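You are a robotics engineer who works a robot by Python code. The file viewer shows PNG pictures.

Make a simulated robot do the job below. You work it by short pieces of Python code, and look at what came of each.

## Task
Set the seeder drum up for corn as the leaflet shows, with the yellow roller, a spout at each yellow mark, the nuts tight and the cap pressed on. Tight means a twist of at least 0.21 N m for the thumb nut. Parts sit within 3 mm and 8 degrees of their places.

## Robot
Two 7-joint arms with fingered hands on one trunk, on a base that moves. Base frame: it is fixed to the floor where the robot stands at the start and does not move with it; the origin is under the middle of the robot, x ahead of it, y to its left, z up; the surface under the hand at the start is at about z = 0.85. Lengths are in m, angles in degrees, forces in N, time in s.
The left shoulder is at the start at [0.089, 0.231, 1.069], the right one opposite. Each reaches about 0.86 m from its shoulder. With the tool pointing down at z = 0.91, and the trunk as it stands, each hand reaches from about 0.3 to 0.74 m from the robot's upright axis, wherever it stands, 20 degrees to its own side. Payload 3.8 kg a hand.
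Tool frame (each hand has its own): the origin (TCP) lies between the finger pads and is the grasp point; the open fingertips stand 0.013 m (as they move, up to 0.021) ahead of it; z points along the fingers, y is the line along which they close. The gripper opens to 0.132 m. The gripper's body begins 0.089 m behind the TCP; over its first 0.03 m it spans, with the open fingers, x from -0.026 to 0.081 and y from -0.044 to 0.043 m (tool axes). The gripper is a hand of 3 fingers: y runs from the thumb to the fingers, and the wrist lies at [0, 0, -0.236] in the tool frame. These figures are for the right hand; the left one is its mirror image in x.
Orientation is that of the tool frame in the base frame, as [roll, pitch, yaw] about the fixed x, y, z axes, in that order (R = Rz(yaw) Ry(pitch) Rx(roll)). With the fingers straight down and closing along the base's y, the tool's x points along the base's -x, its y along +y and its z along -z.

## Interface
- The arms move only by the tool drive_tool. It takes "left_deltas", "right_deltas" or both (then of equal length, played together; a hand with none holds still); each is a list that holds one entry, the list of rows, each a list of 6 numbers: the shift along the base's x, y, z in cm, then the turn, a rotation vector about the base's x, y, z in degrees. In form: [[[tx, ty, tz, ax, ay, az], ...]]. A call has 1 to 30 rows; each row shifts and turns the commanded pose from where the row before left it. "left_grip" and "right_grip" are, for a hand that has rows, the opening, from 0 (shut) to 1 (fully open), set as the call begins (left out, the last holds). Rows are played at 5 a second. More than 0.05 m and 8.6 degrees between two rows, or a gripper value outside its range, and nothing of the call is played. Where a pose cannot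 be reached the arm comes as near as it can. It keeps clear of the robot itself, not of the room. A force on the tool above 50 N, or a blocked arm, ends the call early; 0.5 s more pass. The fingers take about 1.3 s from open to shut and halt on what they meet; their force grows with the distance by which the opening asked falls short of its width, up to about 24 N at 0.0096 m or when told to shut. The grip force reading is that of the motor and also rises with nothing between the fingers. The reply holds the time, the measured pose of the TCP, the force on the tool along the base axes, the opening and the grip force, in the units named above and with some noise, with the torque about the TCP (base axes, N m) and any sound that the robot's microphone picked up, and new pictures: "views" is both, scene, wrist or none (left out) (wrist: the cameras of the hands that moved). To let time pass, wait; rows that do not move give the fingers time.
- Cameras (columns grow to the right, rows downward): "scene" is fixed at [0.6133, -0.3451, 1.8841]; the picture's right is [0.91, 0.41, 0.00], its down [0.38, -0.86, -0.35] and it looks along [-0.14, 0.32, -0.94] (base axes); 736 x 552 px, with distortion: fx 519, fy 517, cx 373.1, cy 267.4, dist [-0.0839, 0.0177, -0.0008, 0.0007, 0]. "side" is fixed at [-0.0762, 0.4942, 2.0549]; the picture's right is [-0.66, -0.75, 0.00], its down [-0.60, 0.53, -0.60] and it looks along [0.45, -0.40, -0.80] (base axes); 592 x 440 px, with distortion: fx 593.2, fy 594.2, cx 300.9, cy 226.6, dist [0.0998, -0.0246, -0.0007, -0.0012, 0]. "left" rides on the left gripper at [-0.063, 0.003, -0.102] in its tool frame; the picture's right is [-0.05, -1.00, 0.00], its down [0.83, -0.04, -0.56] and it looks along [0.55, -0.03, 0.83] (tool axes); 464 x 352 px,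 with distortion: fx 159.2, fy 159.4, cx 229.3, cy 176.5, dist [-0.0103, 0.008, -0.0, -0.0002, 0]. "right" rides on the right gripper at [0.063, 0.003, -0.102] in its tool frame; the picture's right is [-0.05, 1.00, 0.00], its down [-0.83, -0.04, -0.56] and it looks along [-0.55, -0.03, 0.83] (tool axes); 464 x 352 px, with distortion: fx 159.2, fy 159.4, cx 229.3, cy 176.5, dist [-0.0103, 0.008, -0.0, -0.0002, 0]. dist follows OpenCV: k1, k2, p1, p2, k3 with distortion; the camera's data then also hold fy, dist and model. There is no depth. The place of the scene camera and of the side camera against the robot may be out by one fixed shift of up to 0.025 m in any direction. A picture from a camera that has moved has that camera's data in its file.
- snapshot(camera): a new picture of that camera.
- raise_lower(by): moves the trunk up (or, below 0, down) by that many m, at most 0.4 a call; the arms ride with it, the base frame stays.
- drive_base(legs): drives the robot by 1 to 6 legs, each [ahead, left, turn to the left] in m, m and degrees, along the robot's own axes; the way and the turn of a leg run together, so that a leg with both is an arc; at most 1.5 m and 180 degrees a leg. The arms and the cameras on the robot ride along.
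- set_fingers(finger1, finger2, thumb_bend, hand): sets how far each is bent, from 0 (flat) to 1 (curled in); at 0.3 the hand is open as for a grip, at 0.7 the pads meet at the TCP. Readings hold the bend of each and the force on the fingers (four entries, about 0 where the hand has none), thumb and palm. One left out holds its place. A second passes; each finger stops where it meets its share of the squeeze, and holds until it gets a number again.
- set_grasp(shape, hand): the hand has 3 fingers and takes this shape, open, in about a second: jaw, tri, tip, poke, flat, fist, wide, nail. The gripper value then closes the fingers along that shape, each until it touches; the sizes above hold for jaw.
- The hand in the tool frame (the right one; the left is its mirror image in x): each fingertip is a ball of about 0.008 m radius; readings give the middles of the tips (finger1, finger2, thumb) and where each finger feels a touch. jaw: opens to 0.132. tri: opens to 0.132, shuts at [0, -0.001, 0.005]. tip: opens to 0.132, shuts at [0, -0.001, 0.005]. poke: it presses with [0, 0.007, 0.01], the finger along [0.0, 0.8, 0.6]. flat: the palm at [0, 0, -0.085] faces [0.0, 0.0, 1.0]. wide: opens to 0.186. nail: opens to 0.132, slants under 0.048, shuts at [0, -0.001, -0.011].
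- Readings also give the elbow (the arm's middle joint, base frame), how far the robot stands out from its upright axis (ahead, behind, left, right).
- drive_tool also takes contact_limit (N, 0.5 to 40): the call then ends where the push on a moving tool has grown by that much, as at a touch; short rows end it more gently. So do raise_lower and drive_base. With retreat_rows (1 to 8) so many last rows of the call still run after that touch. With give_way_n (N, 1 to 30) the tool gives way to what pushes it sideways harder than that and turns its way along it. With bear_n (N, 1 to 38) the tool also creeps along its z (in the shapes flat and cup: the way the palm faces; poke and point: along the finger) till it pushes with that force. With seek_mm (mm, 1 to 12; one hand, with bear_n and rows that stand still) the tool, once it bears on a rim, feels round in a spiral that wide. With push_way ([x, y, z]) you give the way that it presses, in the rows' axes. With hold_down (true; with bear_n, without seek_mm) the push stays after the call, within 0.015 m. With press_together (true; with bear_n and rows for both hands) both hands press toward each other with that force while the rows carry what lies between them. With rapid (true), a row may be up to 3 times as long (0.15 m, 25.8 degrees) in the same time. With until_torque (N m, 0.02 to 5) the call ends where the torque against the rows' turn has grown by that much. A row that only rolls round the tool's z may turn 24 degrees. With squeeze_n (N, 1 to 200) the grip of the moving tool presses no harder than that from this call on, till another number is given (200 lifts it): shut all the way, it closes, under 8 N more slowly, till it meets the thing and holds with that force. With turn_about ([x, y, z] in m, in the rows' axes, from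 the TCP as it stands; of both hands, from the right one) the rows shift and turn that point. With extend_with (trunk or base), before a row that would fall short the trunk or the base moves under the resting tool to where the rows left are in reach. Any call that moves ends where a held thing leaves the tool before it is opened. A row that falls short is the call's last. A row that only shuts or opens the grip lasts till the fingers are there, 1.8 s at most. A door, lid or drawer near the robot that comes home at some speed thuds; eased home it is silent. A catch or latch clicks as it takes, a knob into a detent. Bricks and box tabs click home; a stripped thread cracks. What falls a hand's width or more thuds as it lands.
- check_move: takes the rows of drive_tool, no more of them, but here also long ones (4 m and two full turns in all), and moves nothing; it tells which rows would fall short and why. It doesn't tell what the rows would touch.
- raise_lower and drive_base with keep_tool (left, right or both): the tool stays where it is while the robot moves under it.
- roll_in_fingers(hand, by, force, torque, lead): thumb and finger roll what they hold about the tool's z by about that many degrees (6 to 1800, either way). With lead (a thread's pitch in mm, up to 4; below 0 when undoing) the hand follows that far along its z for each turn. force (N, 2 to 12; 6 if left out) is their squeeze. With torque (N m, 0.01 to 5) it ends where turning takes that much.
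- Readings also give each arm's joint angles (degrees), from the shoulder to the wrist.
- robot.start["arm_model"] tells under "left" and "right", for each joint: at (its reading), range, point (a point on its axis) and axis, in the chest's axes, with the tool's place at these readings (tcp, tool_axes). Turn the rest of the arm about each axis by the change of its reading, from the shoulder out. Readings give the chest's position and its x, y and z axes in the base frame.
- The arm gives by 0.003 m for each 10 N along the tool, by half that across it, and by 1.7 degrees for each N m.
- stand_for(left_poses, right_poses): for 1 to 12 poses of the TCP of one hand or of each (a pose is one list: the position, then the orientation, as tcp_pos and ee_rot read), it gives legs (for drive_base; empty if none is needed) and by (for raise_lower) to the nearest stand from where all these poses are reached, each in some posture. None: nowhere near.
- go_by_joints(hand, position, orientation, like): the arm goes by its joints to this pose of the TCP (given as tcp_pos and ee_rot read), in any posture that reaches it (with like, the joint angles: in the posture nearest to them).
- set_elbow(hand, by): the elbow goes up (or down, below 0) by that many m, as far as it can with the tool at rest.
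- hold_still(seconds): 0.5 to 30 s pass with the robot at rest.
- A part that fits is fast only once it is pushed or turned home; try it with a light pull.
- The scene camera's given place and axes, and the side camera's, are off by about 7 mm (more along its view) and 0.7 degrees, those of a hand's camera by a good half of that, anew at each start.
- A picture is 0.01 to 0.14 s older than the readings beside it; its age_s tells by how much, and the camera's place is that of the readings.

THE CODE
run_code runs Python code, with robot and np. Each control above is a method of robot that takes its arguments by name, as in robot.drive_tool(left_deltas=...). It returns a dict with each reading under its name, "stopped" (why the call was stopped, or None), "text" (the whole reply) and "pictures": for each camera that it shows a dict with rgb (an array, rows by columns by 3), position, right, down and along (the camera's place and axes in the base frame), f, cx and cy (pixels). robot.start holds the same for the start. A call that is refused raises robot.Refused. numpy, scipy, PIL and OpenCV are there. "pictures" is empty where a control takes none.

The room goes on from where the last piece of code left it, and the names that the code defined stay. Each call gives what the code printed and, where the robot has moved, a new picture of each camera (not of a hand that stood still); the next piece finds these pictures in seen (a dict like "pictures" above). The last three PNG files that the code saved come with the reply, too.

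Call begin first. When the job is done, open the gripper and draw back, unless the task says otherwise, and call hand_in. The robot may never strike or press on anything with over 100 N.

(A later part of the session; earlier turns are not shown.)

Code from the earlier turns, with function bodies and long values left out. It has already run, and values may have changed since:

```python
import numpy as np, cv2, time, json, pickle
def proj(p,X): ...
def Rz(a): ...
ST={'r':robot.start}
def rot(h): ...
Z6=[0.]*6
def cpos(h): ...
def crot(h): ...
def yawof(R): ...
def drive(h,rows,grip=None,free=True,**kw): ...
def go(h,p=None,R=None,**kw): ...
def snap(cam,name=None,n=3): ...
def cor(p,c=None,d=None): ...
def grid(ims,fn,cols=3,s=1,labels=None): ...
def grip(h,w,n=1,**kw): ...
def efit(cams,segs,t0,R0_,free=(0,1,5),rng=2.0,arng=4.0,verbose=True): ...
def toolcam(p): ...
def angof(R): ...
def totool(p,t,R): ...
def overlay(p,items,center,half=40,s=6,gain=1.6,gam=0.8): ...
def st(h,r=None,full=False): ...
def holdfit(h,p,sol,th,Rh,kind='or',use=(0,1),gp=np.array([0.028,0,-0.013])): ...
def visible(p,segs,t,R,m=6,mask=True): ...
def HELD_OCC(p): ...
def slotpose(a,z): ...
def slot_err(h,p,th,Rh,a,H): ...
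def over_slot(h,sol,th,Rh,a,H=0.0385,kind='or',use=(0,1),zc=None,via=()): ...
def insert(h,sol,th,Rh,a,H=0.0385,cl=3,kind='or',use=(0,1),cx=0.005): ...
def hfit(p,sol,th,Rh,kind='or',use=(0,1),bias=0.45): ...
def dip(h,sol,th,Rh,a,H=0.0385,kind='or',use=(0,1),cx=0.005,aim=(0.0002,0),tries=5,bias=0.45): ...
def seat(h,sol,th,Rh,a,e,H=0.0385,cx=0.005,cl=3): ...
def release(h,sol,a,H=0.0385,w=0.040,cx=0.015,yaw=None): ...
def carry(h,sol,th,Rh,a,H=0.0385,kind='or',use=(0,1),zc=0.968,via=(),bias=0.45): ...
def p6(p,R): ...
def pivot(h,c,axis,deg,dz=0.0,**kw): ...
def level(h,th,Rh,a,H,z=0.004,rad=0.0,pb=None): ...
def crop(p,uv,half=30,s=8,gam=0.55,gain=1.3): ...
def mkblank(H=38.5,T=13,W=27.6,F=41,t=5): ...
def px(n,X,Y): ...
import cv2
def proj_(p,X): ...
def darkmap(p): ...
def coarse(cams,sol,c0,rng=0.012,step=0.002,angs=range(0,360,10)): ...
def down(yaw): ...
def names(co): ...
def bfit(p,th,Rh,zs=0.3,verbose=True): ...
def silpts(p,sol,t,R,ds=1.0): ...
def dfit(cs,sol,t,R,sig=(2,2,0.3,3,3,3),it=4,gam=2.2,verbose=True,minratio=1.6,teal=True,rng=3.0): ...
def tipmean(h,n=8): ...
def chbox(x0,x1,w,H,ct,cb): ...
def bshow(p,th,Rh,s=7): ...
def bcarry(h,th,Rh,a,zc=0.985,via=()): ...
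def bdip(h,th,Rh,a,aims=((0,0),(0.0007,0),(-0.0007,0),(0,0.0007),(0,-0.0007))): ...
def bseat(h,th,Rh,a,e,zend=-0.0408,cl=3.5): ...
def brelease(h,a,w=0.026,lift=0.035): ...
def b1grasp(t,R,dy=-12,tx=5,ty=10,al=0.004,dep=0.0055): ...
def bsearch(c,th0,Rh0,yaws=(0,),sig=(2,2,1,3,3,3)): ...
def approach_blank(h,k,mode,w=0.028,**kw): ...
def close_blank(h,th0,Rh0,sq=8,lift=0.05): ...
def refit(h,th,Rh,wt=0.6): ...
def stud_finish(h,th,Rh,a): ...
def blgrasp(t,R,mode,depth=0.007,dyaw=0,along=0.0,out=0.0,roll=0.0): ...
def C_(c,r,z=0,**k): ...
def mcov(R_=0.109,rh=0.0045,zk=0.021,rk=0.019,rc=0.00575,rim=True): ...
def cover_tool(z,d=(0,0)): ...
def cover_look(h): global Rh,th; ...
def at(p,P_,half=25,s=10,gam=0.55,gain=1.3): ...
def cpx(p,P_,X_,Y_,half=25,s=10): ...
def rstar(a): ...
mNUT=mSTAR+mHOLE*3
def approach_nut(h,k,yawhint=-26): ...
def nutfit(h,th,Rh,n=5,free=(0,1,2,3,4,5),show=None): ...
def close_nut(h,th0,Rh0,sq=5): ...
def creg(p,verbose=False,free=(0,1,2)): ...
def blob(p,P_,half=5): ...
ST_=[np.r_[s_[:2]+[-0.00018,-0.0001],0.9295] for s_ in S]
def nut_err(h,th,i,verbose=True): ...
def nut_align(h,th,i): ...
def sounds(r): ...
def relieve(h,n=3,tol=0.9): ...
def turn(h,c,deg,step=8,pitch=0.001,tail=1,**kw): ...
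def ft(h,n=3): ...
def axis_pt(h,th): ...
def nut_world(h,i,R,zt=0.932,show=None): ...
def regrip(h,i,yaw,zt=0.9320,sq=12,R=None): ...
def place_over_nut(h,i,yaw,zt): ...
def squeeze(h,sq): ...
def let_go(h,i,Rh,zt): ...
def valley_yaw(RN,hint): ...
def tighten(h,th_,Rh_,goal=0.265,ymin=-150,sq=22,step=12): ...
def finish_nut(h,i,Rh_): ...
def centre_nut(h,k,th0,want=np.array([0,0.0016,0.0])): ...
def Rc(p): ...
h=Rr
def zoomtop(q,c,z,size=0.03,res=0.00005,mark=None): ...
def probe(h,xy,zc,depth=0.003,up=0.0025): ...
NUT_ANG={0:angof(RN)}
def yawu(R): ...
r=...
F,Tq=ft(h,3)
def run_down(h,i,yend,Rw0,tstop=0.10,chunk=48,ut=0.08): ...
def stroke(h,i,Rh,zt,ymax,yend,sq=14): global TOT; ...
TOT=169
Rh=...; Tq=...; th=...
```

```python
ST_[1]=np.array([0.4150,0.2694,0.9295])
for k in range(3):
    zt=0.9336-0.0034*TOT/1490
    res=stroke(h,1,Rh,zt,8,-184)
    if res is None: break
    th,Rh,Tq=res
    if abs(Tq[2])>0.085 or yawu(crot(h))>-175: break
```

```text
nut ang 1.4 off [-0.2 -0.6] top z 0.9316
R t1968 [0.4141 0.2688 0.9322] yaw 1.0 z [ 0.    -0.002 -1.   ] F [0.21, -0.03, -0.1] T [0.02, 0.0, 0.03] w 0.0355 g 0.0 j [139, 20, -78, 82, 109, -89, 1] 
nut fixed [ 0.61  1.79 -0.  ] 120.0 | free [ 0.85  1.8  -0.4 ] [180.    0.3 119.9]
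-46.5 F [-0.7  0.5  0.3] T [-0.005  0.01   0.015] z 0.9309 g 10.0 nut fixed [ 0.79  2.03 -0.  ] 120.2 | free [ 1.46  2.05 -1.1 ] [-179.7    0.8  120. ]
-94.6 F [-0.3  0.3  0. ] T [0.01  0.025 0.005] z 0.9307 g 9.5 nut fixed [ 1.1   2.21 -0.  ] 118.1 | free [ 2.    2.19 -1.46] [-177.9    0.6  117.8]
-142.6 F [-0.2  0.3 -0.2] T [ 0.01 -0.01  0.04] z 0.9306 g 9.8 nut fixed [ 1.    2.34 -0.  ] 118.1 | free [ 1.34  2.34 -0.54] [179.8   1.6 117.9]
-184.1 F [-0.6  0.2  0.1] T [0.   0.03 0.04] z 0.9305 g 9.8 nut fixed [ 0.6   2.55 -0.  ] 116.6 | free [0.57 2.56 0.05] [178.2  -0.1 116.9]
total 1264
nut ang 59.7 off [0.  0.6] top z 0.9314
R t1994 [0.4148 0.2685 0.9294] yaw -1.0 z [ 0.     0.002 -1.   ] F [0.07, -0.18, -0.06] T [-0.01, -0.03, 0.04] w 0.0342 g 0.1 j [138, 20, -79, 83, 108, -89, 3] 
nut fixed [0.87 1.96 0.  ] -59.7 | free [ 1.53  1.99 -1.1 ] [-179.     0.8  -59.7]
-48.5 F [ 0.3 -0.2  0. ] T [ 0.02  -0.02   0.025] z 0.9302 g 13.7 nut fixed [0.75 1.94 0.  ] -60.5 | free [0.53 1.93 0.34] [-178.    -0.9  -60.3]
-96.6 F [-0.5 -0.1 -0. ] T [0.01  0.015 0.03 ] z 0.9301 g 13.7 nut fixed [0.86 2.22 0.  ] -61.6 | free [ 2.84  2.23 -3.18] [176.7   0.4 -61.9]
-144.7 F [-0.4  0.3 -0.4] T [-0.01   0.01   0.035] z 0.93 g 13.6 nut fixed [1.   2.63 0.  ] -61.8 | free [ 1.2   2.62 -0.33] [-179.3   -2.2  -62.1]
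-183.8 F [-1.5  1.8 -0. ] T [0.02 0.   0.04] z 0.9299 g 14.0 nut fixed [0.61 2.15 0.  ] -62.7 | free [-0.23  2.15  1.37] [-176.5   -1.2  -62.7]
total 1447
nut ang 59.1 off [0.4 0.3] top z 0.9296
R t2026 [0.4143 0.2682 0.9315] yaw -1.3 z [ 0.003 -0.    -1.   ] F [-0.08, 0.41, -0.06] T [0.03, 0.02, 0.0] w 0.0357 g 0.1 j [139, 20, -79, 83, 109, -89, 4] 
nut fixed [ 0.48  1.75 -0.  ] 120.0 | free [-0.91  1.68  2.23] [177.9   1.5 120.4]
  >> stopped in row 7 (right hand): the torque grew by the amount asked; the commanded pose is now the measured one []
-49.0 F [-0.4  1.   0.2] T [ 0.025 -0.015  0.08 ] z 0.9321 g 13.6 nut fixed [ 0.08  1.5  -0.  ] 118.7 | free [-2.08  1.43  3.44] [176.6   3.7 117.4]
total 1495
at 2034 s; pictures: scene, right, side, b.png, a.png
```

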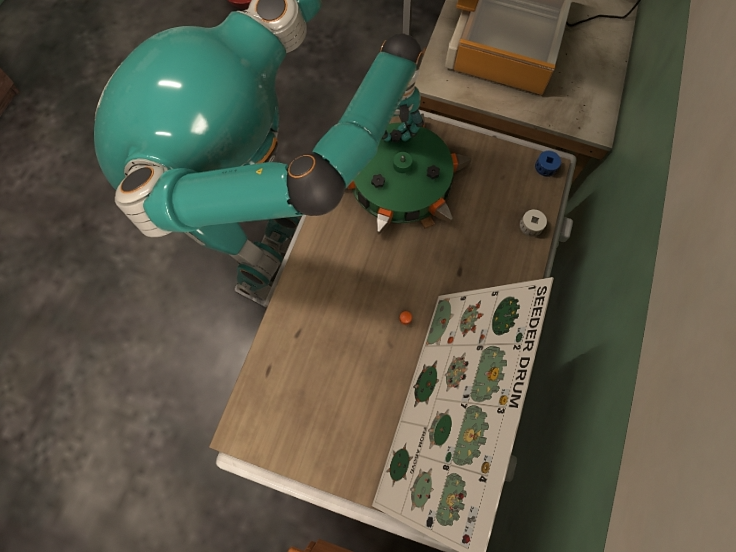

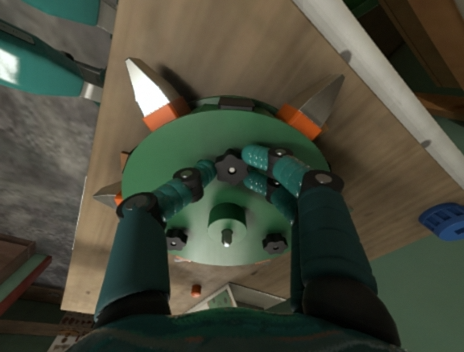

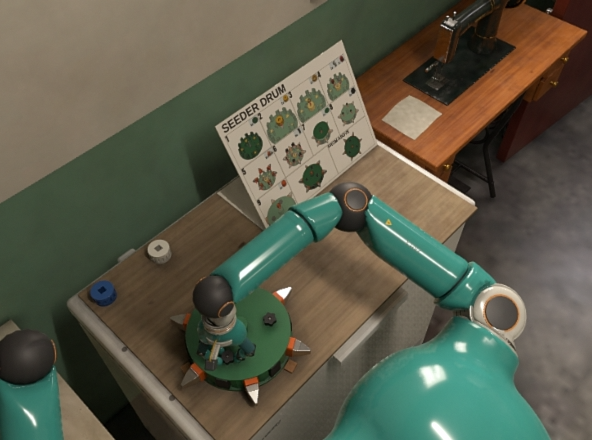

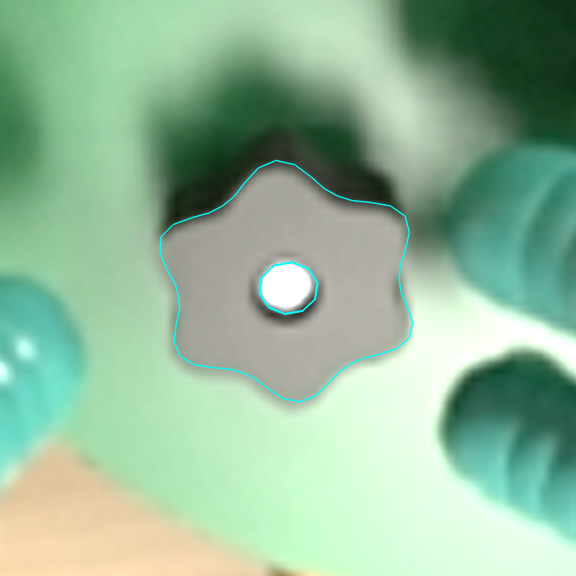

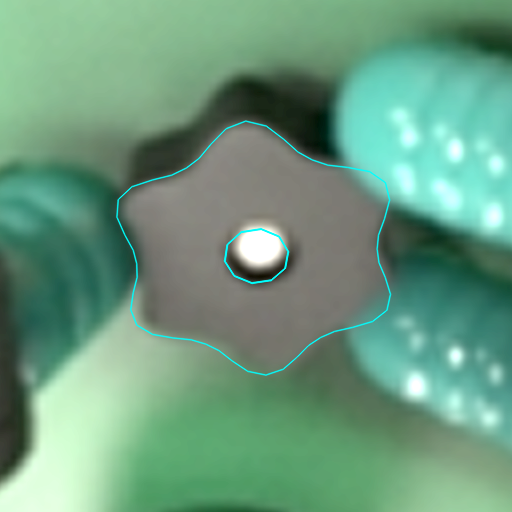

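```python
r=turn(h,axis_pt(h,np.array([0,th[1],0])),-20,step=4); F,Tq=ft(h,3); print(F.round(1),Tq.round(3)); th,Rh,_=nutfit(h,th,Rh,n=3)
grip(h,0,squeeze_n=6); drive(h,[Z6])
tN,RN,q=let_go(h,1,Rh,0.9305)
yw=valley_yaw(RN,-24); print(yw)
r=place_over_nut(h,1,yw,0.9312); squeeze(h,14)
th,Rh,_=nutfit(h,np.array([0,0.0015,0.0]),crot(h).T@RN,n=3); relieve(h,2,1.5)
th,Rh,log=tighten(h,th,Rh,goal=0.265,ymin=-100)
F,Tq=ft(h,10); print(F.round(2),Tq.round(3))
```

```text
[-0.7  2.5  0.1] [ 0.027 -0.013  0.13 ]
nut fixed [ 0.15  1.97 -0.  ] 114.2 | free [-1.06  1.92  1.91] [178.8   1.9 114.3]
nut ang 58.8 off [-0.7 -0.3] top z 0.9299
-2.451385927069907
R t2044 [0.4151 0.2681 0.931 ] yaw -2.6 z [ 0.003 -0.005 -1.   ] F [0.26, -0.05, -0.38] T [0.03, -0.01, 0.01] w 0.0351 g 0.0 j [140, 20, -79, 82, 109, -89, 5] 
nut fixed [ 0.79  1.75 -0.  ] 180.0 | free [0.53 1.74 0.41] [ 179.1    1.6 -179.8]
yaw -14.2 nut -9.4  Tz 0.112 F [-0.4 -0.1  0.1] g 22.2 th [ 0.1  1.7 -0. ]
yaw -26.1 nut -20.5  Tz 0.187 F [-0.2 -0.2  0.1] g 21.7 th [ 0.1  1.7 -0. ]
yaw -38.1 nut -31.6  Tz 0.195 F [-0.2  0.1 -0.1] g 22.3 th [ 0.2  1.9 -0. ]
yaw -50.2 nut -41.4  Tz 0.205 F [0.5 0.2 0.1] g 22.1 th [ 0.2  2.3 -0. ]
yaw -62.2 nut -48.9  Tz 0.266 F [ 0.2 -0.1 -0.2] g 21.9 th [ 0.9  1.8 -0. ]
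[ 0.56  0.13 -0.05] [ 0.004 -0.026  0.247]
at 2074 s; pictures: scene, right, side, b.png, a.png
```

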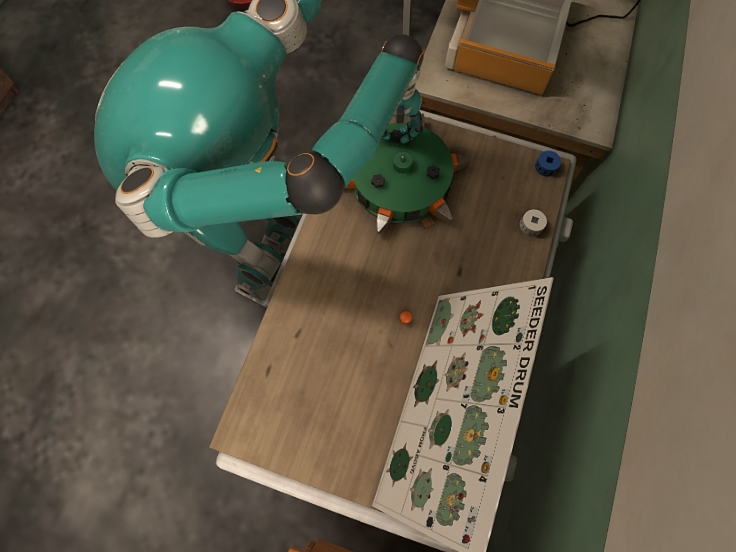

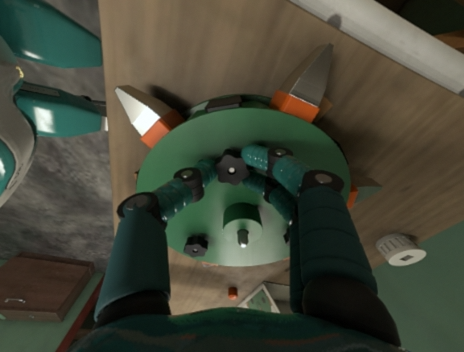

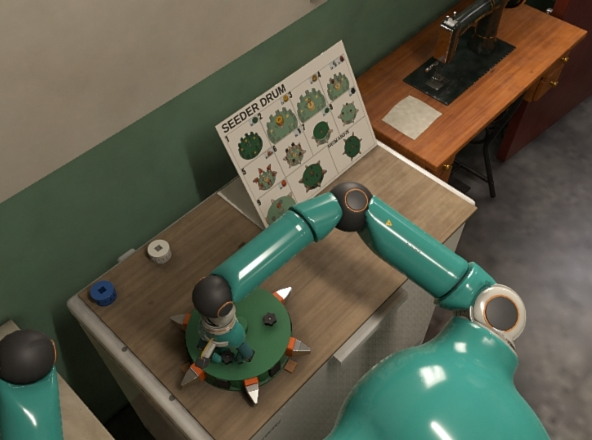

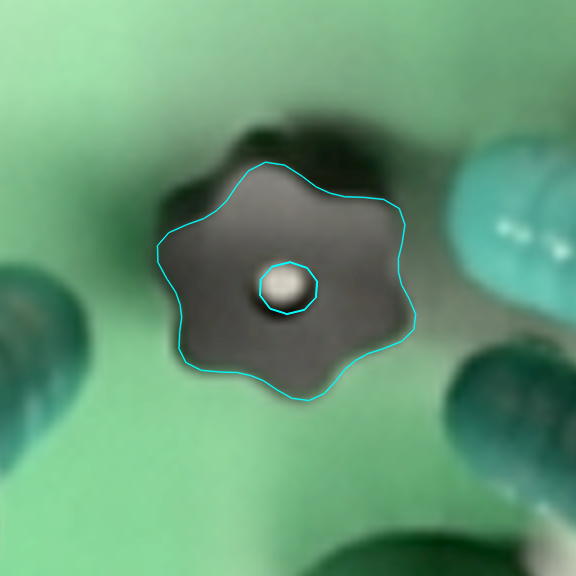

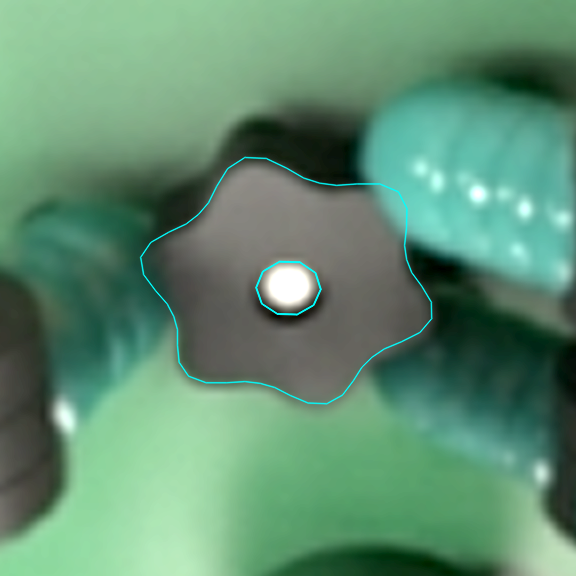

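```python
r=turn(h,axis_pt(h,np.array([0,th[1],0])),-8,step=2,pitch=0.0008); relieve(h,2,2.0); F,Tq=ft(h,10); th,Rh,_=nutfit(h,th,Rh,n=3); print(F.round(2),Tq.round(3),'nut',angof(rot(h)@Rh),sounds(r))
```

```text
nut fixed [0.15 1.29 0.  ] 165.1 | free [-1.48  1.2   2.64] [-179.1    4.4  165. ]
[ 0.08  0.39 -0.06] [ 0.008 -0.013  0.284] nut -55.37474253739729 []
at 2081 s; pictures: scene, right, side
```

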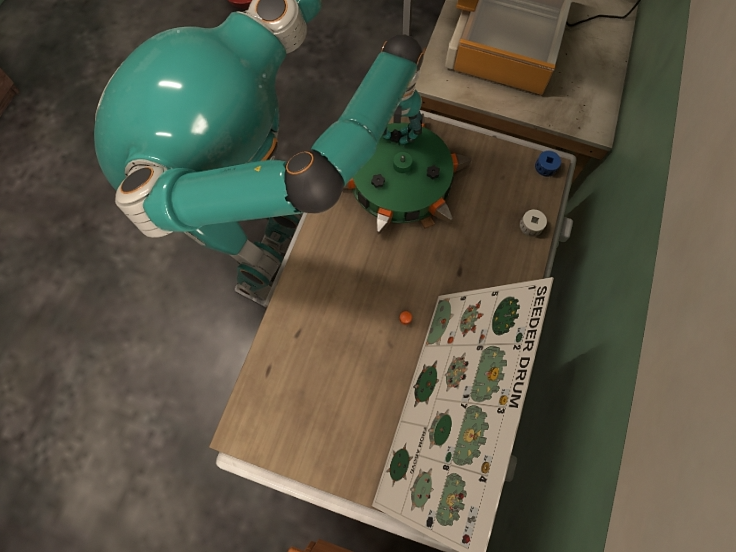

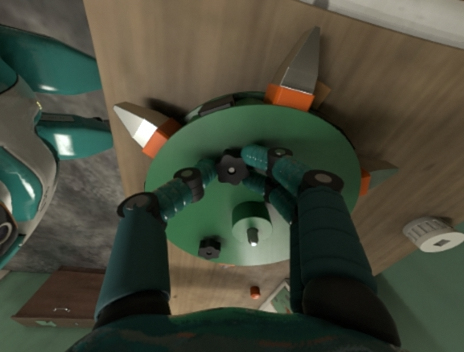

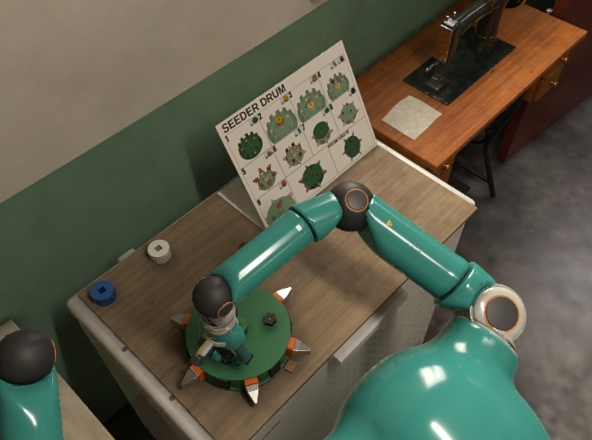

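```python
tN,RN,q=finish_nut(h,1,Rh); NUT_ANG[1]=angof(RN)
go(h,np.r_[cpos(h)[:2],0.985],step=0.015,quiet=True)
go(h,np.r_[0.424,0.150,0.985],down(-110),step=0.02,quiet=True)
go(h,np.r_[0.424,0.150,0.946],step=0.012,tail=3,quiet=True); st(h)
q=creg(snap(h,n=4)); best=None
for a0 in (0,15,30,45):
    t,R=efit([q],mNUT,np.r_[ST_[2][:2],0.930],Rz(a0),free=(0,1,5),rng=0.8,arng=8,verbose=True)
grid([overlay(q,[(mNUT,t,R)],t,36,8,2.0)],'a.png',1)
```

```text
R t2083 [0.4131 0.2684 0.9304] yaw -70.6 z [ 0.001 -0.002 -1.   ] F [-0.03, 0.48, 0.22] T [0.01, 0.02, -0.02] w 0.0293 g 0.0 j [144, 20, -86, 83, 115, -84, 71] 
   el [0.3859, -0.0293, 1.188] tips [[0.0122, 0.0223, 0.0054], [-0.0119, 0.0231, 0.0045], [0.0005, -0.0241, 0.0055]] ff [0.1, 0.0, 0.1, 0.0, 0.0, 0.0] bend [0.61, 0.61, 0.61]
None
zero [-0.12 -0.06  0.08] [ 0.008 -0.005 -0.   ]
nut ang 5.5 off [-0.6 -0.3] top z 0.93
R t2093 [0.4234 0.151  0.9456] yaw -109.9 z [ 0.001 -0.002 -1.   ] F [0.05, -0.08, -0.15] T [-0.01, -0.01, -0.03] w 0.0297 g 0.1 j [146, 42, -91, 103, 118, -80, 107] 
fit d [ -1.27   0.38   0.     0.     0.   -24.69] score 1.18 t [0.4226 0.1525 0.93  ] ang -24.7
fit d [-1.25  0.79  0.    0.    0.   20.56] score 1.17 t [0.4225 0.1526 0.93  ] ang 35.6
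fit d [-1.    1.09  0.    0.    0.    5.55] score 1.17 t [0.4225 0.1526 0.93  ] ang 35.5
fit d [-0.68  1.31  0.    0.    0.   -9.45] score 1.17 t [0.4225 0.1526 0.93  ] ang 35.5
at 2093 s; pictures: scene, right, side, b.png, a.png
```

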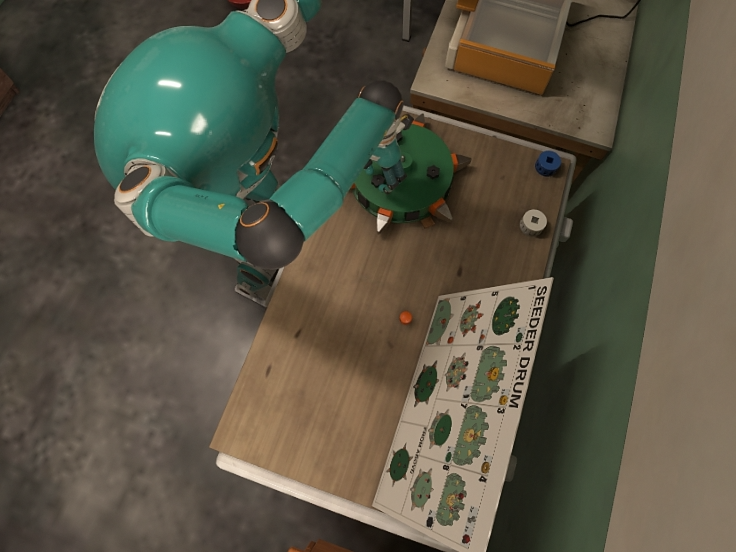

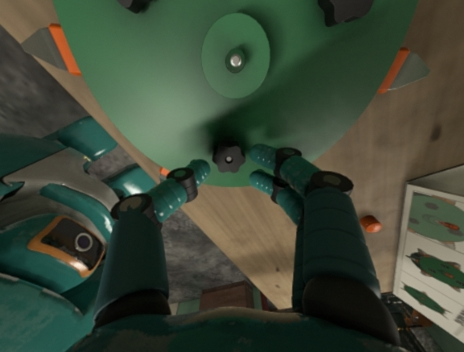

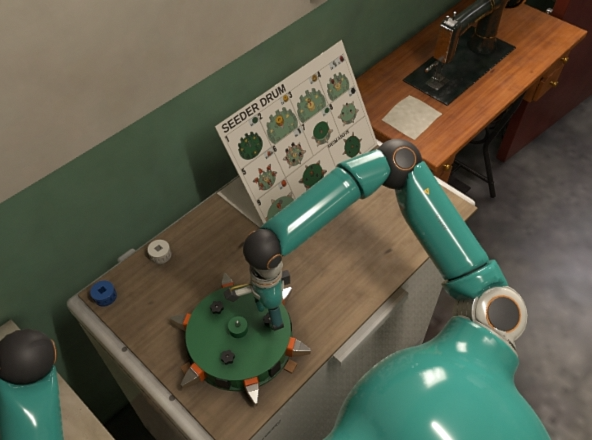

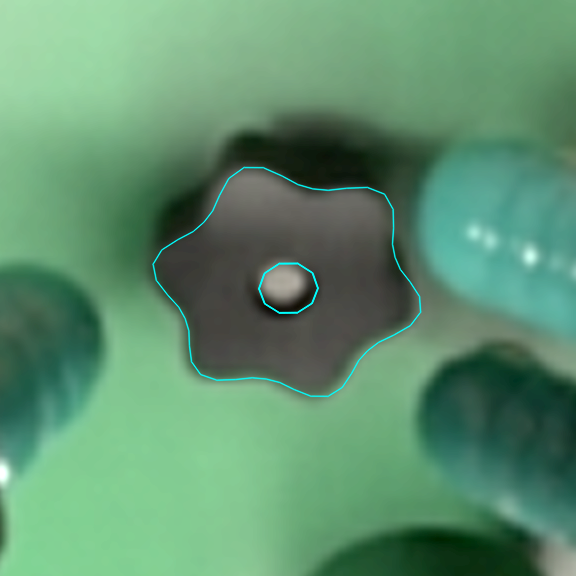

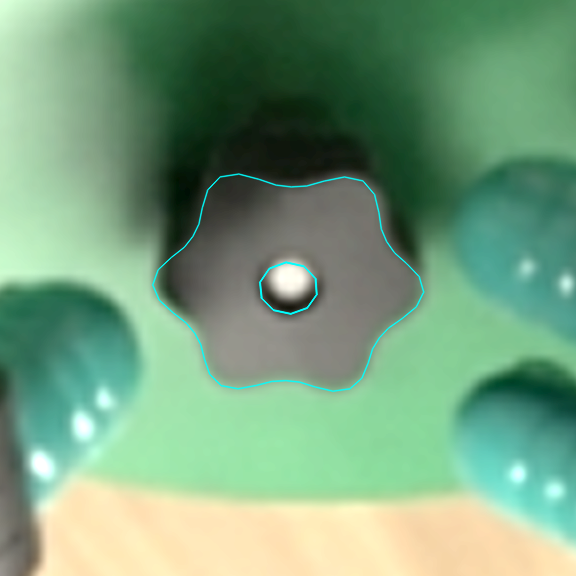

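```python
ST_[2]=np.array([0.4227,0.1525,0.9295]); RN=R
grip(h,0.035,2)
r=place_over_nut(h,2,valley_yaw(RN,-90),0.9312); squeeze(h,14)
th,Rh,_=nutfit(h,np.array([0,0.0015,0.0]),crot(h).T@RN,n=3); relieve(h,2,1.5); print('nut',angof(rot(h)@Rh))
def check_tight(h,th_,Rh_,goal=0.245,n=6):
    grip(h,0,squeeze_n=22); drive(h,[Z6]*2)
    for k in range(n):
        r=turn(h,axis_pt(h,np.array([0,th_[1],0])),-4,step=2,pitch=0.0); F=relieve(h,2,2.0); F,Tq=ft(h,6)
        c=toolcam(snap(h,n=3)); th_,Rh_=efit([c],mNUT,th_,Rh_,free=(0,1,5),rng=0.8,arng=4,verbose=False)
        print('yaw %.1f nut %.1f Tz %.3f'%(yawof(rot(h)),angof(rot(h)@Rh_),Tq[2]),F.round(1),sounds(r))
        if Tq[2]>=goal: break
    return th_,Rh_
th,Rh=check_tight(h,th,Rh)
```

```text
R t2097 [0.4222 0.1529 0.9319] yaw -84.6 z [ 0.002  0.    -1.   ] F [0.37, 0.02, 0.07] T [0.01, -0.01, -0.02] w 0.0334 g 0.1 j [142, 41, -88, 104, 115, -81, 84] 
nut fixed [0.72 2.19 0.  ] 61.0 | free [-0.83  2.11  2.49] [178.4  -1.5  61. ]
nut 34.46101729597751
yaw -88.4 nut 33.2 Tz 0.082 [-0.8  0.1 -2.4] []
yaw -92.0 nut 33.8 Tz 0.197 [-0.2  0.  -2.5] []
yaw -96.0 nut 34.0 Tz 0.203 [ 0.6 -2.2 -2.4] []
yaw -99.7 nut 33.9 Tz 0.268 [-0.3  0.1 -2.5] []
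at 2122 s; pictures: scene, right, side
```

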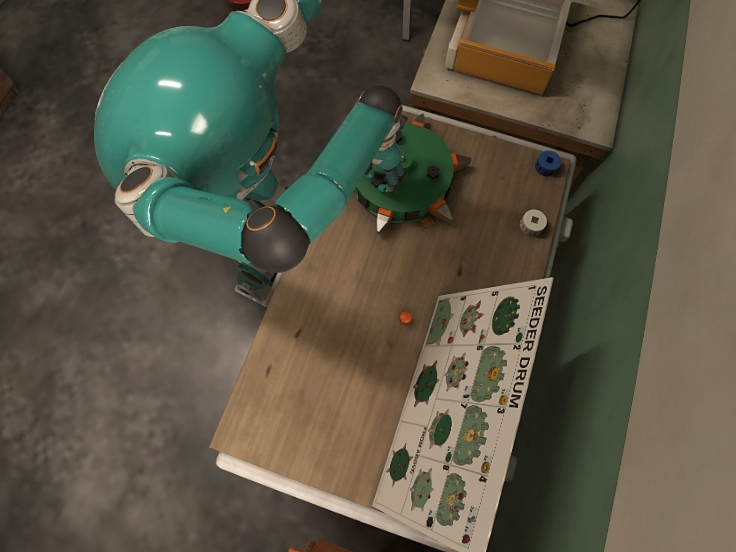

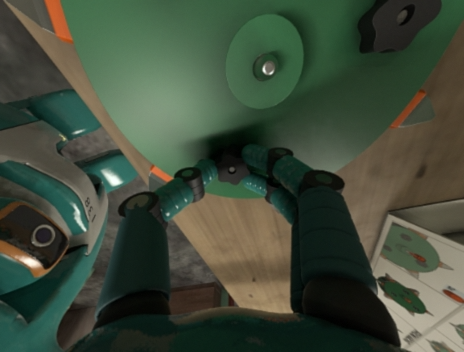

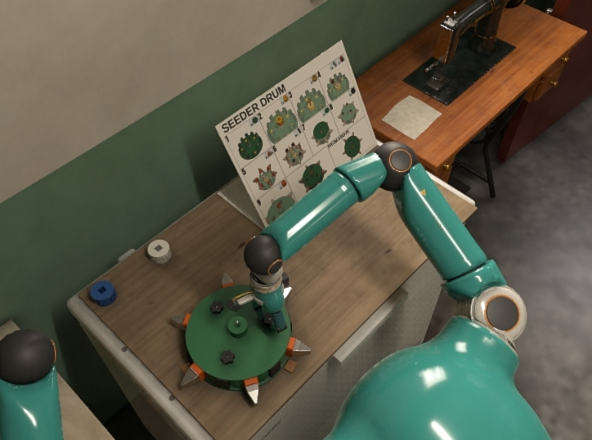

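```python
tN,RN,q=finish_nut(h,2,Rh); NUT_ANG[2]=angof(RN)
go(h,np.r_[cpos(h)[:2],0.985],step=0.015,quiet=True)
RN=Rz(NUT_ANG[0]); yw=valley_yaw(RN,30); print(yw)
go(h,np.r_[ST_[0][:2],0.985],down(-30),step=0.02,quiet=True); go(h,np.r_[ST_[0][:2],0.985],down(yw),step=0.02,quiet=True)
grip(h,0.035,2)
go(h,np.r_[ST_[0][:2],0.946],step=0.012,tail=3,quiet=True)
tN,RN,q=nut_world(h,0,RN,zt=0.9305); ST_[0][:2]=tN[:2]
q=creg(snap(h,n=4)); t,R=efit([q],mNUT,np.r_[ST_[0][:2],0.9305],RN,free=(0,1,5),rng=0.8,arng=4); ST_[0][:2]=t[:2]
r=place_over_nut(h,0,valley_yaw(RN,yw),0.9312); squeeze(h,14)
th,Rh,_=nutfit(h,np.array([0,0.0015,0.0]),crot(h).T@RN,n=3); relieve(h,2,1.5); print('nut',angof(rot(h)@Rh))
th,Rh=check_tight(h,th,Rh,goal=0.24)
tN,RN,q=finish_nut(h,0,Rh)
go(h,np.r_[cpos(h)[:2],0.99],step=0.015,quiet=True); st(h)
```

```text
R t2125 [0.4223 0.1528 0.9321] yaw -100.3 z [ 0. -0. -1.] F [0.0, -0.04, -0.98] T [-0.02, 0.02, 0.01] w 0.0322 g 0.1 j [145, 41, -90, 104, 116, -79, 99] 
   el [0.3867, -0.1419, 1.2144] tips [[0.0117, 0.0241, 0.0054], [-0.0124, 0.0229, 0.0048], [-0.0003, -0.0249, 0.0046]] ff [0.0, 0.0, 0.1, 0.1, 0.0, 0.1] bend [0.61, 0.61, 0.6]
None
zero [-0.05  0.01  0.15] [-0.006  0.005  0.001]
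nut ang 32.0 off [-0.2  0.3] top z 0.9299
47.395754884394194
nut ang 48.2 off [-0.3 -0.4] top z 0.9296
fit d [-0.3   0.43  0.    0.    0.   -0.64] score 0.78 t [0.5198 0.2185 0.9305] ang 108.0
R t2141 [0.5204 0.2172 0.9313] yaw 48.4 z [-0.001 -0.001 -1.   ] F [0.07, -0.45, 0.01] T [-0.02, -0.02, -0.01] w 0.0353 g 0.1 j [134, 24, -77, 69, 104, -95, -64] 
nut fixed [0.74 1.32 0.  ] 121.6 | free [ 1.37  1.33 -1.03] [-178.4    1.3  121.2]
nut 106.76008909959583
yaw 44.9 nut 105.1 Tz 0.063 [ 0.2 -0.9  0. ] []
yaw 40.8 nut 105.6 Tz 0.145 [-0.6 -0.4 -0.1] []
yaw 37.3 nut 106.2 Tz 0.182 [-1.7 -0.8  0. ] []
yaw 33.4 nut 107.0 Tz 0.235 [-0.8 -0.6 -0. ] []
yaw 29.1 nut 106.0 Tz 0.285 [-0.9 -0.5  0. ] []
R t2175 [0.5196 0.2156 0.931 ] yaw 28.7 z [-0.002  0.003 -1.   ] F [-0.16, 0.08, 0.41] T [-0.01, -0.03, 0.05] w 0.0298 g 0.2 j [134, 25, -77, 70, 104, -94, -44] 
   el [0.4137, -0.0638, 1.1386] tips [[0.0117, 0.0231, 0.0051], [-0.012, 0.0232, 0.0057], [0.0004, -0.0234, 0.0048]] ff [0.1, 0.0, 0.0, 0.0, 0.1, 0.1] bend [0.61, 0.61, 0.61]
None
zero [-0.01  0.13 -0.11] [0.001 0.    0.   ]
nut ang 45.8 off [ 0.4 -0.2] top z 0.931
R t2182 [0.5203 0.2156 0.9908] yaw 28.7 z [-0.002  0.003 -1.   ] F [0.1, -0.2, 0.3] T [0.03, 0.05, 0.03] w 0.0295 g 0.2 j [139, 24, -76, 64, 108, -99, -47]
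at 2182 s; pictures: scene, right, side, b.png
```

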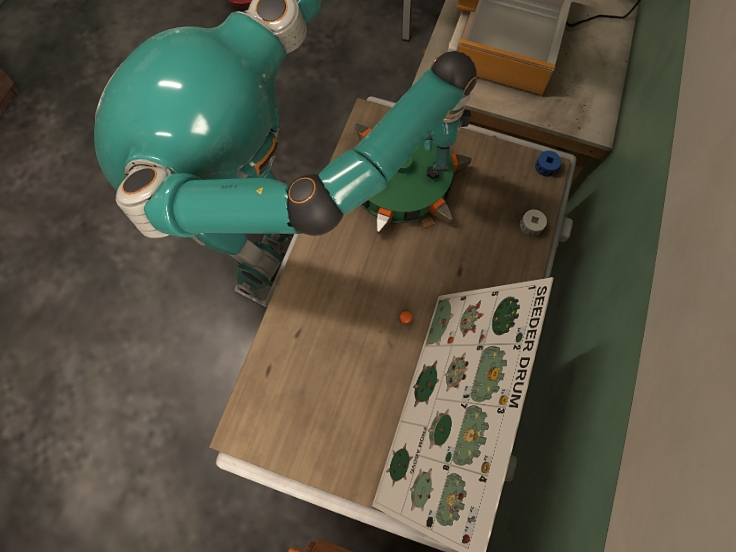

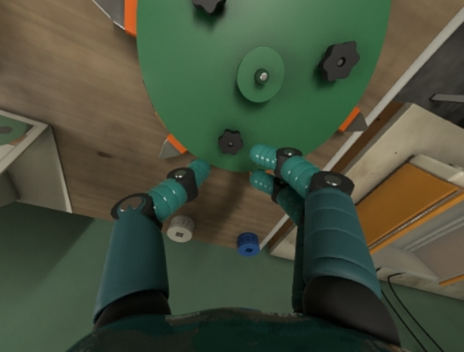

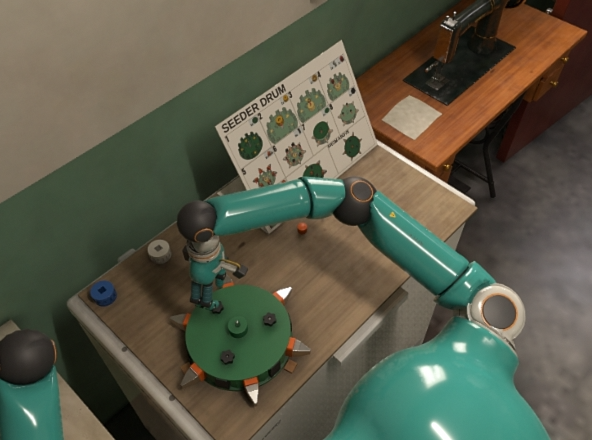

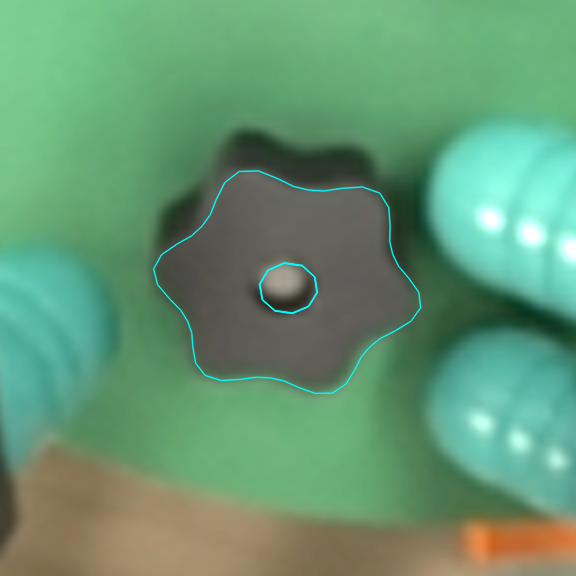

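```python
CAPV=[]
go(h,np.array([0.52,0.0,1.0]),down(0),step=0.03,quiet=True); grip(h,0.07)
for P_,yw in [((0.535,-0.08,0.935),0),((0.585,-0.08,0.935),0),((0.575,-0.10,0.935),-70),((0.575,-0.06,0.935),60)]:
    go(h,np.array(P_),down(yw),step=0.02,tail=3,quiet=True); CAPV.append(cor(snap(h,n=5)))
st(h)
c0=np.array([0.585,-0.08,0.872])
grid([crop(p,proj(p,c0),half=32,s=7,gam=0.8,gain=1.2) for p in CAPV],'a.png',4)
```

```text
R t2194 [ 0.5759 -0.0576  0.9341] yaw 60.0 z [ 0.002 -0.001 -1.   ] F [-0.24, -0.43, 0.2] T [0.02, -0.03, 0.01] w 0.0692 g 0.0 j [124, 63, -75, 88, 103, -97, -97]
at 2195 s; pictures: scene, right, side, a.png
```

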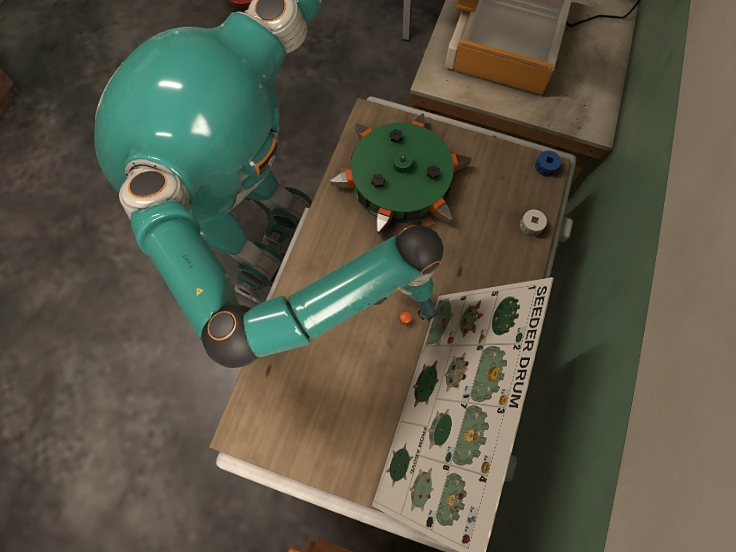

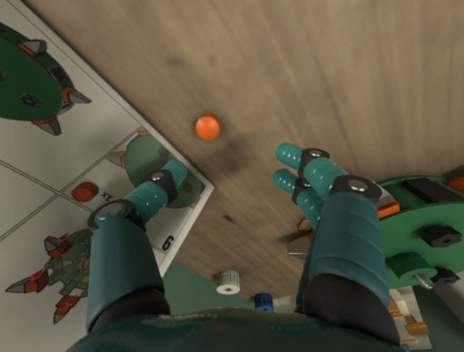

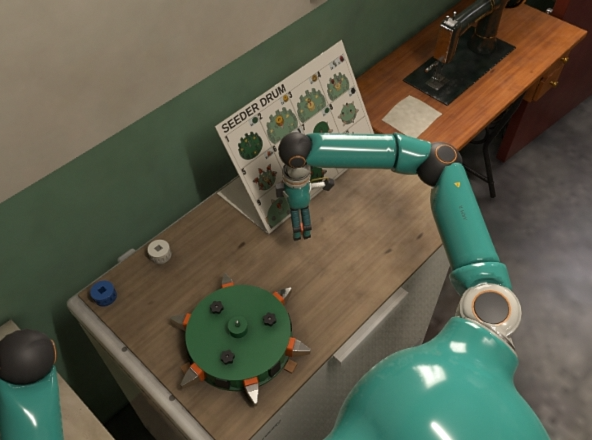

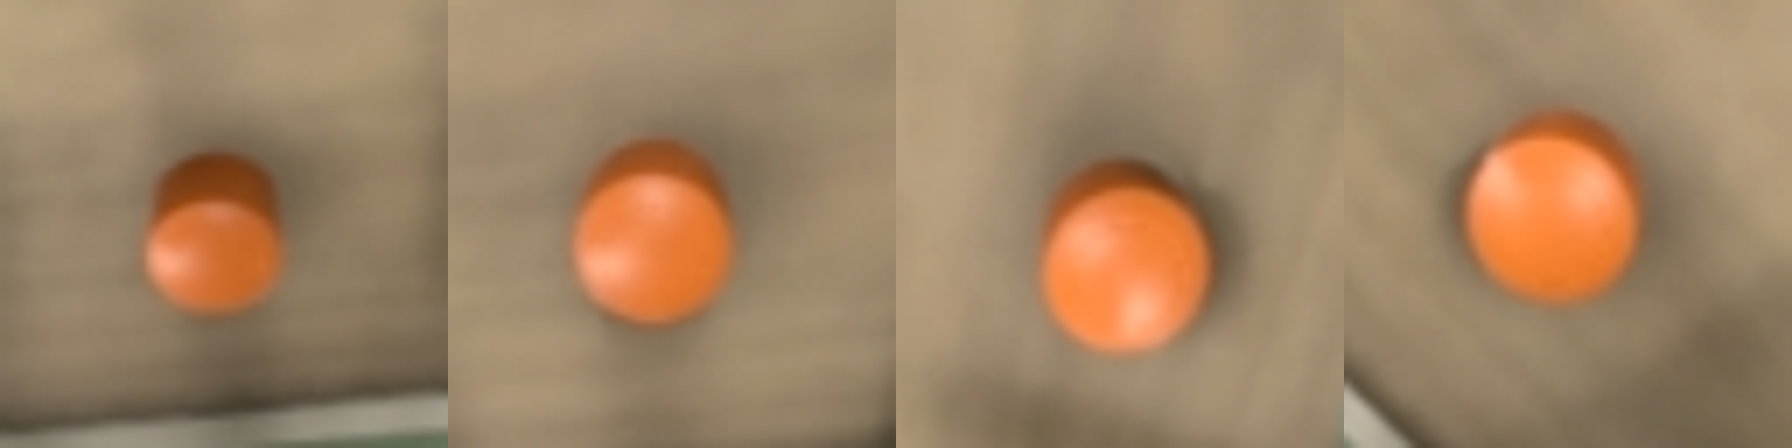

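```python
from scipy.optimize import least_squares
def orange_pts(p,c,half=30,up=6):
    uv=proj(p,c); u,v=np.int32(uv); a=p['rgb'][v-half:v+half,u-half:u+half].astype(np.float32)
    a=cv2.resize(a,None,fx=up,fy=up,interpolation=cv2.INTER_CUBIC)
    s=(a[...,0]-a[...,2])/(a.sum(2)+1)
    m=(s>0.30).astype(np.uint8); cs,_=cv2.findContours(m,cv2.RETR_EXTERNAL,cv2.CHAIN_APPROX_NONE); cc=max(cs,key=cv2.contourArea)[:,0,:].astype(float)
    return ((cc+0.5)/up-0.5+[u-half,v-half])[::6]
def cyl_hull(p,x,y,r,z0,z1):
    a=np.linspace(0,2*np.pi,72,endpoint=False); P_=np.vstack([np.c_[x+r*np.cos(a),y+r*np.sin(a),np.full(72,z)] for z in (z0,z1)])
    return cv2.convexHull(proj(p,P_).astype(np.float32))
obs=[orange_pts(p,c0) for p in CAPV]
def res(x):
    out=[]
    for p,o in zip(CAPV,obs):
        H=cyl_hull(p,x[0]/1e3,x[1]/1e3,x[2]/1e3,x[3]/1e3,x[4]/1e3); out+= [cv2.pointPolygonTest(H,(float(a),float(b)),True) for a,b in o]
    return np.array(out)
s=least_squares(res,[585,-80,12,862,882],diff_step=None,x_scale=1,jac='3-point') 
def numj(f,x,d=0.05): return np.array([(f(x+d*e)-f(x-d*e))/(2*d) for e in np.eye(len(x))]).T
s=least_squares(res,np.array([585,-80,12,862,882.]),jac=lambda x:numj(res,x)); print(s.x.round(2),np.sqrt(np.mean(s.fun**2)))
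cx,cy,cr,z0,z1=s.x/1e3
mT=C_((0,0),cr,0,n=24)
for p in CAPV:
    t,R=efit([p],mT,np.array([cx,cy,z1]),np.eye(3),free=(0,1),rng=1.0)
t,R=efit(CAPV,mT,np.array([cx,cy,z1]),np.eye(3),free=(0,1,2),rng=1.0)
grid([overlay(p,[(mT,t,R),(mT,np.array([cx,cy,0.862]),R)],t,28,8,1.2) for p in CAPV],'a.png',4)
```

```text
[585.76 -83.18  11.93 862.97 879.07] 0.9983805540653384
fit d [-0.03 -0.13  0.    0.    0.    0.  ] score 1.01 t [ 0.5857 -0.0833  0.8791] ang 0.0
fit d [-0.48 -0.65  0.    0.    0.    0.  ] score 1.03 t [ 0.5853 -0.0838  0.8791] ang 0.0
fit d [ 0.09 -0.61  0.    0.    0.    0.  ] score 1.10 t [ 0.5859 -0.0838  0.8791] ang 0.0
fit d [-0.16 -0.88  0.    0.    0.    0.  ] score 1.14 t [ 0.5856 -0.0841  0.8791] ang 0.0
fit d [-0.02 -0.66 -0.42  0.    0.    0.  ] score 1.06 t [ 0.5857 -0.0838  0.8786] ang 0.0
at 2195 s; pictures: a.png
```

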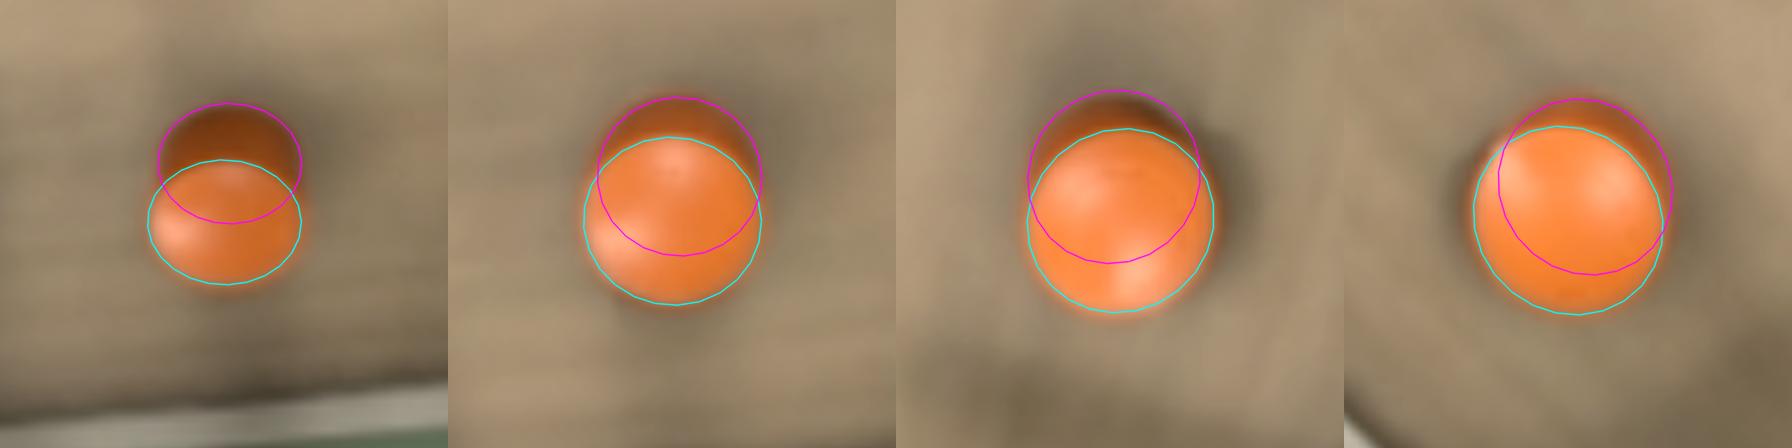

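```python
mCAP=C_((0,0),0.0122,0,n=24); CAPW=np.array([0.5857,-0.0837,0.8786])
Rt=down(-10); g=CAPW-Rt[:,1]*0.002+[0,0,0.0003]
go(h,np.r_[g[:2],0.935],Rt,step=0.02,quiet=True); grip(h,0.042,2)
go(h,np.r_[g[:2],0.898],Rt,step=0.01,tail=2,quiet=True)
p=cor(snap(h,n=4)); t,R=efit([p],mCAP,CAPW,np.eye(3),free=(0,1),rng=1.2); im0=overlay(p,[(mCAP,t,R)],t,30,8,1.3)
g=t-Rt[:,1]*0.002+[0,0,0.0003]; off=cpos(h)-p['T'][0]
r=go(h,g+off*[.7,.7,.5],Rt,step=0.003,contact_limit=2.5,tail=2)
for k in range(4):
    p=cor(snap(h,n=4)); t,R=efit([p],mCAP,t,np.eye(3),free=(0,1),rng=1.0,verbose=False); th0,Rh0=totool(p,t,R); print('before',(th0*1e3).round(1))
    d=th0-np.array([0,0.002,0.0])
    if np.abs(d).max()<0.0008 or k==3: break
    go(h,cpos(h)+crot(h)@d*0.8,step=0.002,tail=2,contact_limit=2.5,quiet=True)
grid([im0,overlay(p,[(mCAP,t,R)],t,30,8,1.3)],'a.png',2); st(h,full=True)
```

```text
fit d [1.13 0.43 0.   0.   0.   0.  ] score 0.97 t [ 0.5868 -0.0833  0.8786] ang 0.0
R t2201 [ 0.5861 -0.085   0.8792] yaw -9.9 z [ 0.     0.002 -1.   ] F [-0.28, 0.18, 0.21] T [0.0, 0.01, -0.01] w 0.0422 g 0.1 j [120, 65, -80, 88, 100, -90, -31] 
before [0.2 1.7 0.4]
R t2201 [ 0.5861 -0.085   0.8792] yaw -9.9 z [ 0.     0.002 -1.   ] F [-0.28, 0.18, 0.21] T [0.0, 0.01, -0.01] w 0.0422 g 0.1 j [120, 65, -80, 88, 100, -90, -31] 
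   el [0.3694, -0.2916, 1.1122] tips [[0.0116, 0.0291, 0.0056], [-0.0125, 0.0281, 0.005], [-0.001, -0.0303, 0.0041]] ff [0.0, 0.0, 0.0, 0.0, 0.1, 0.0] bend [0.57, 0.58, 0.57]
at 2201 s; pictures: scene, right, side, a.png
```

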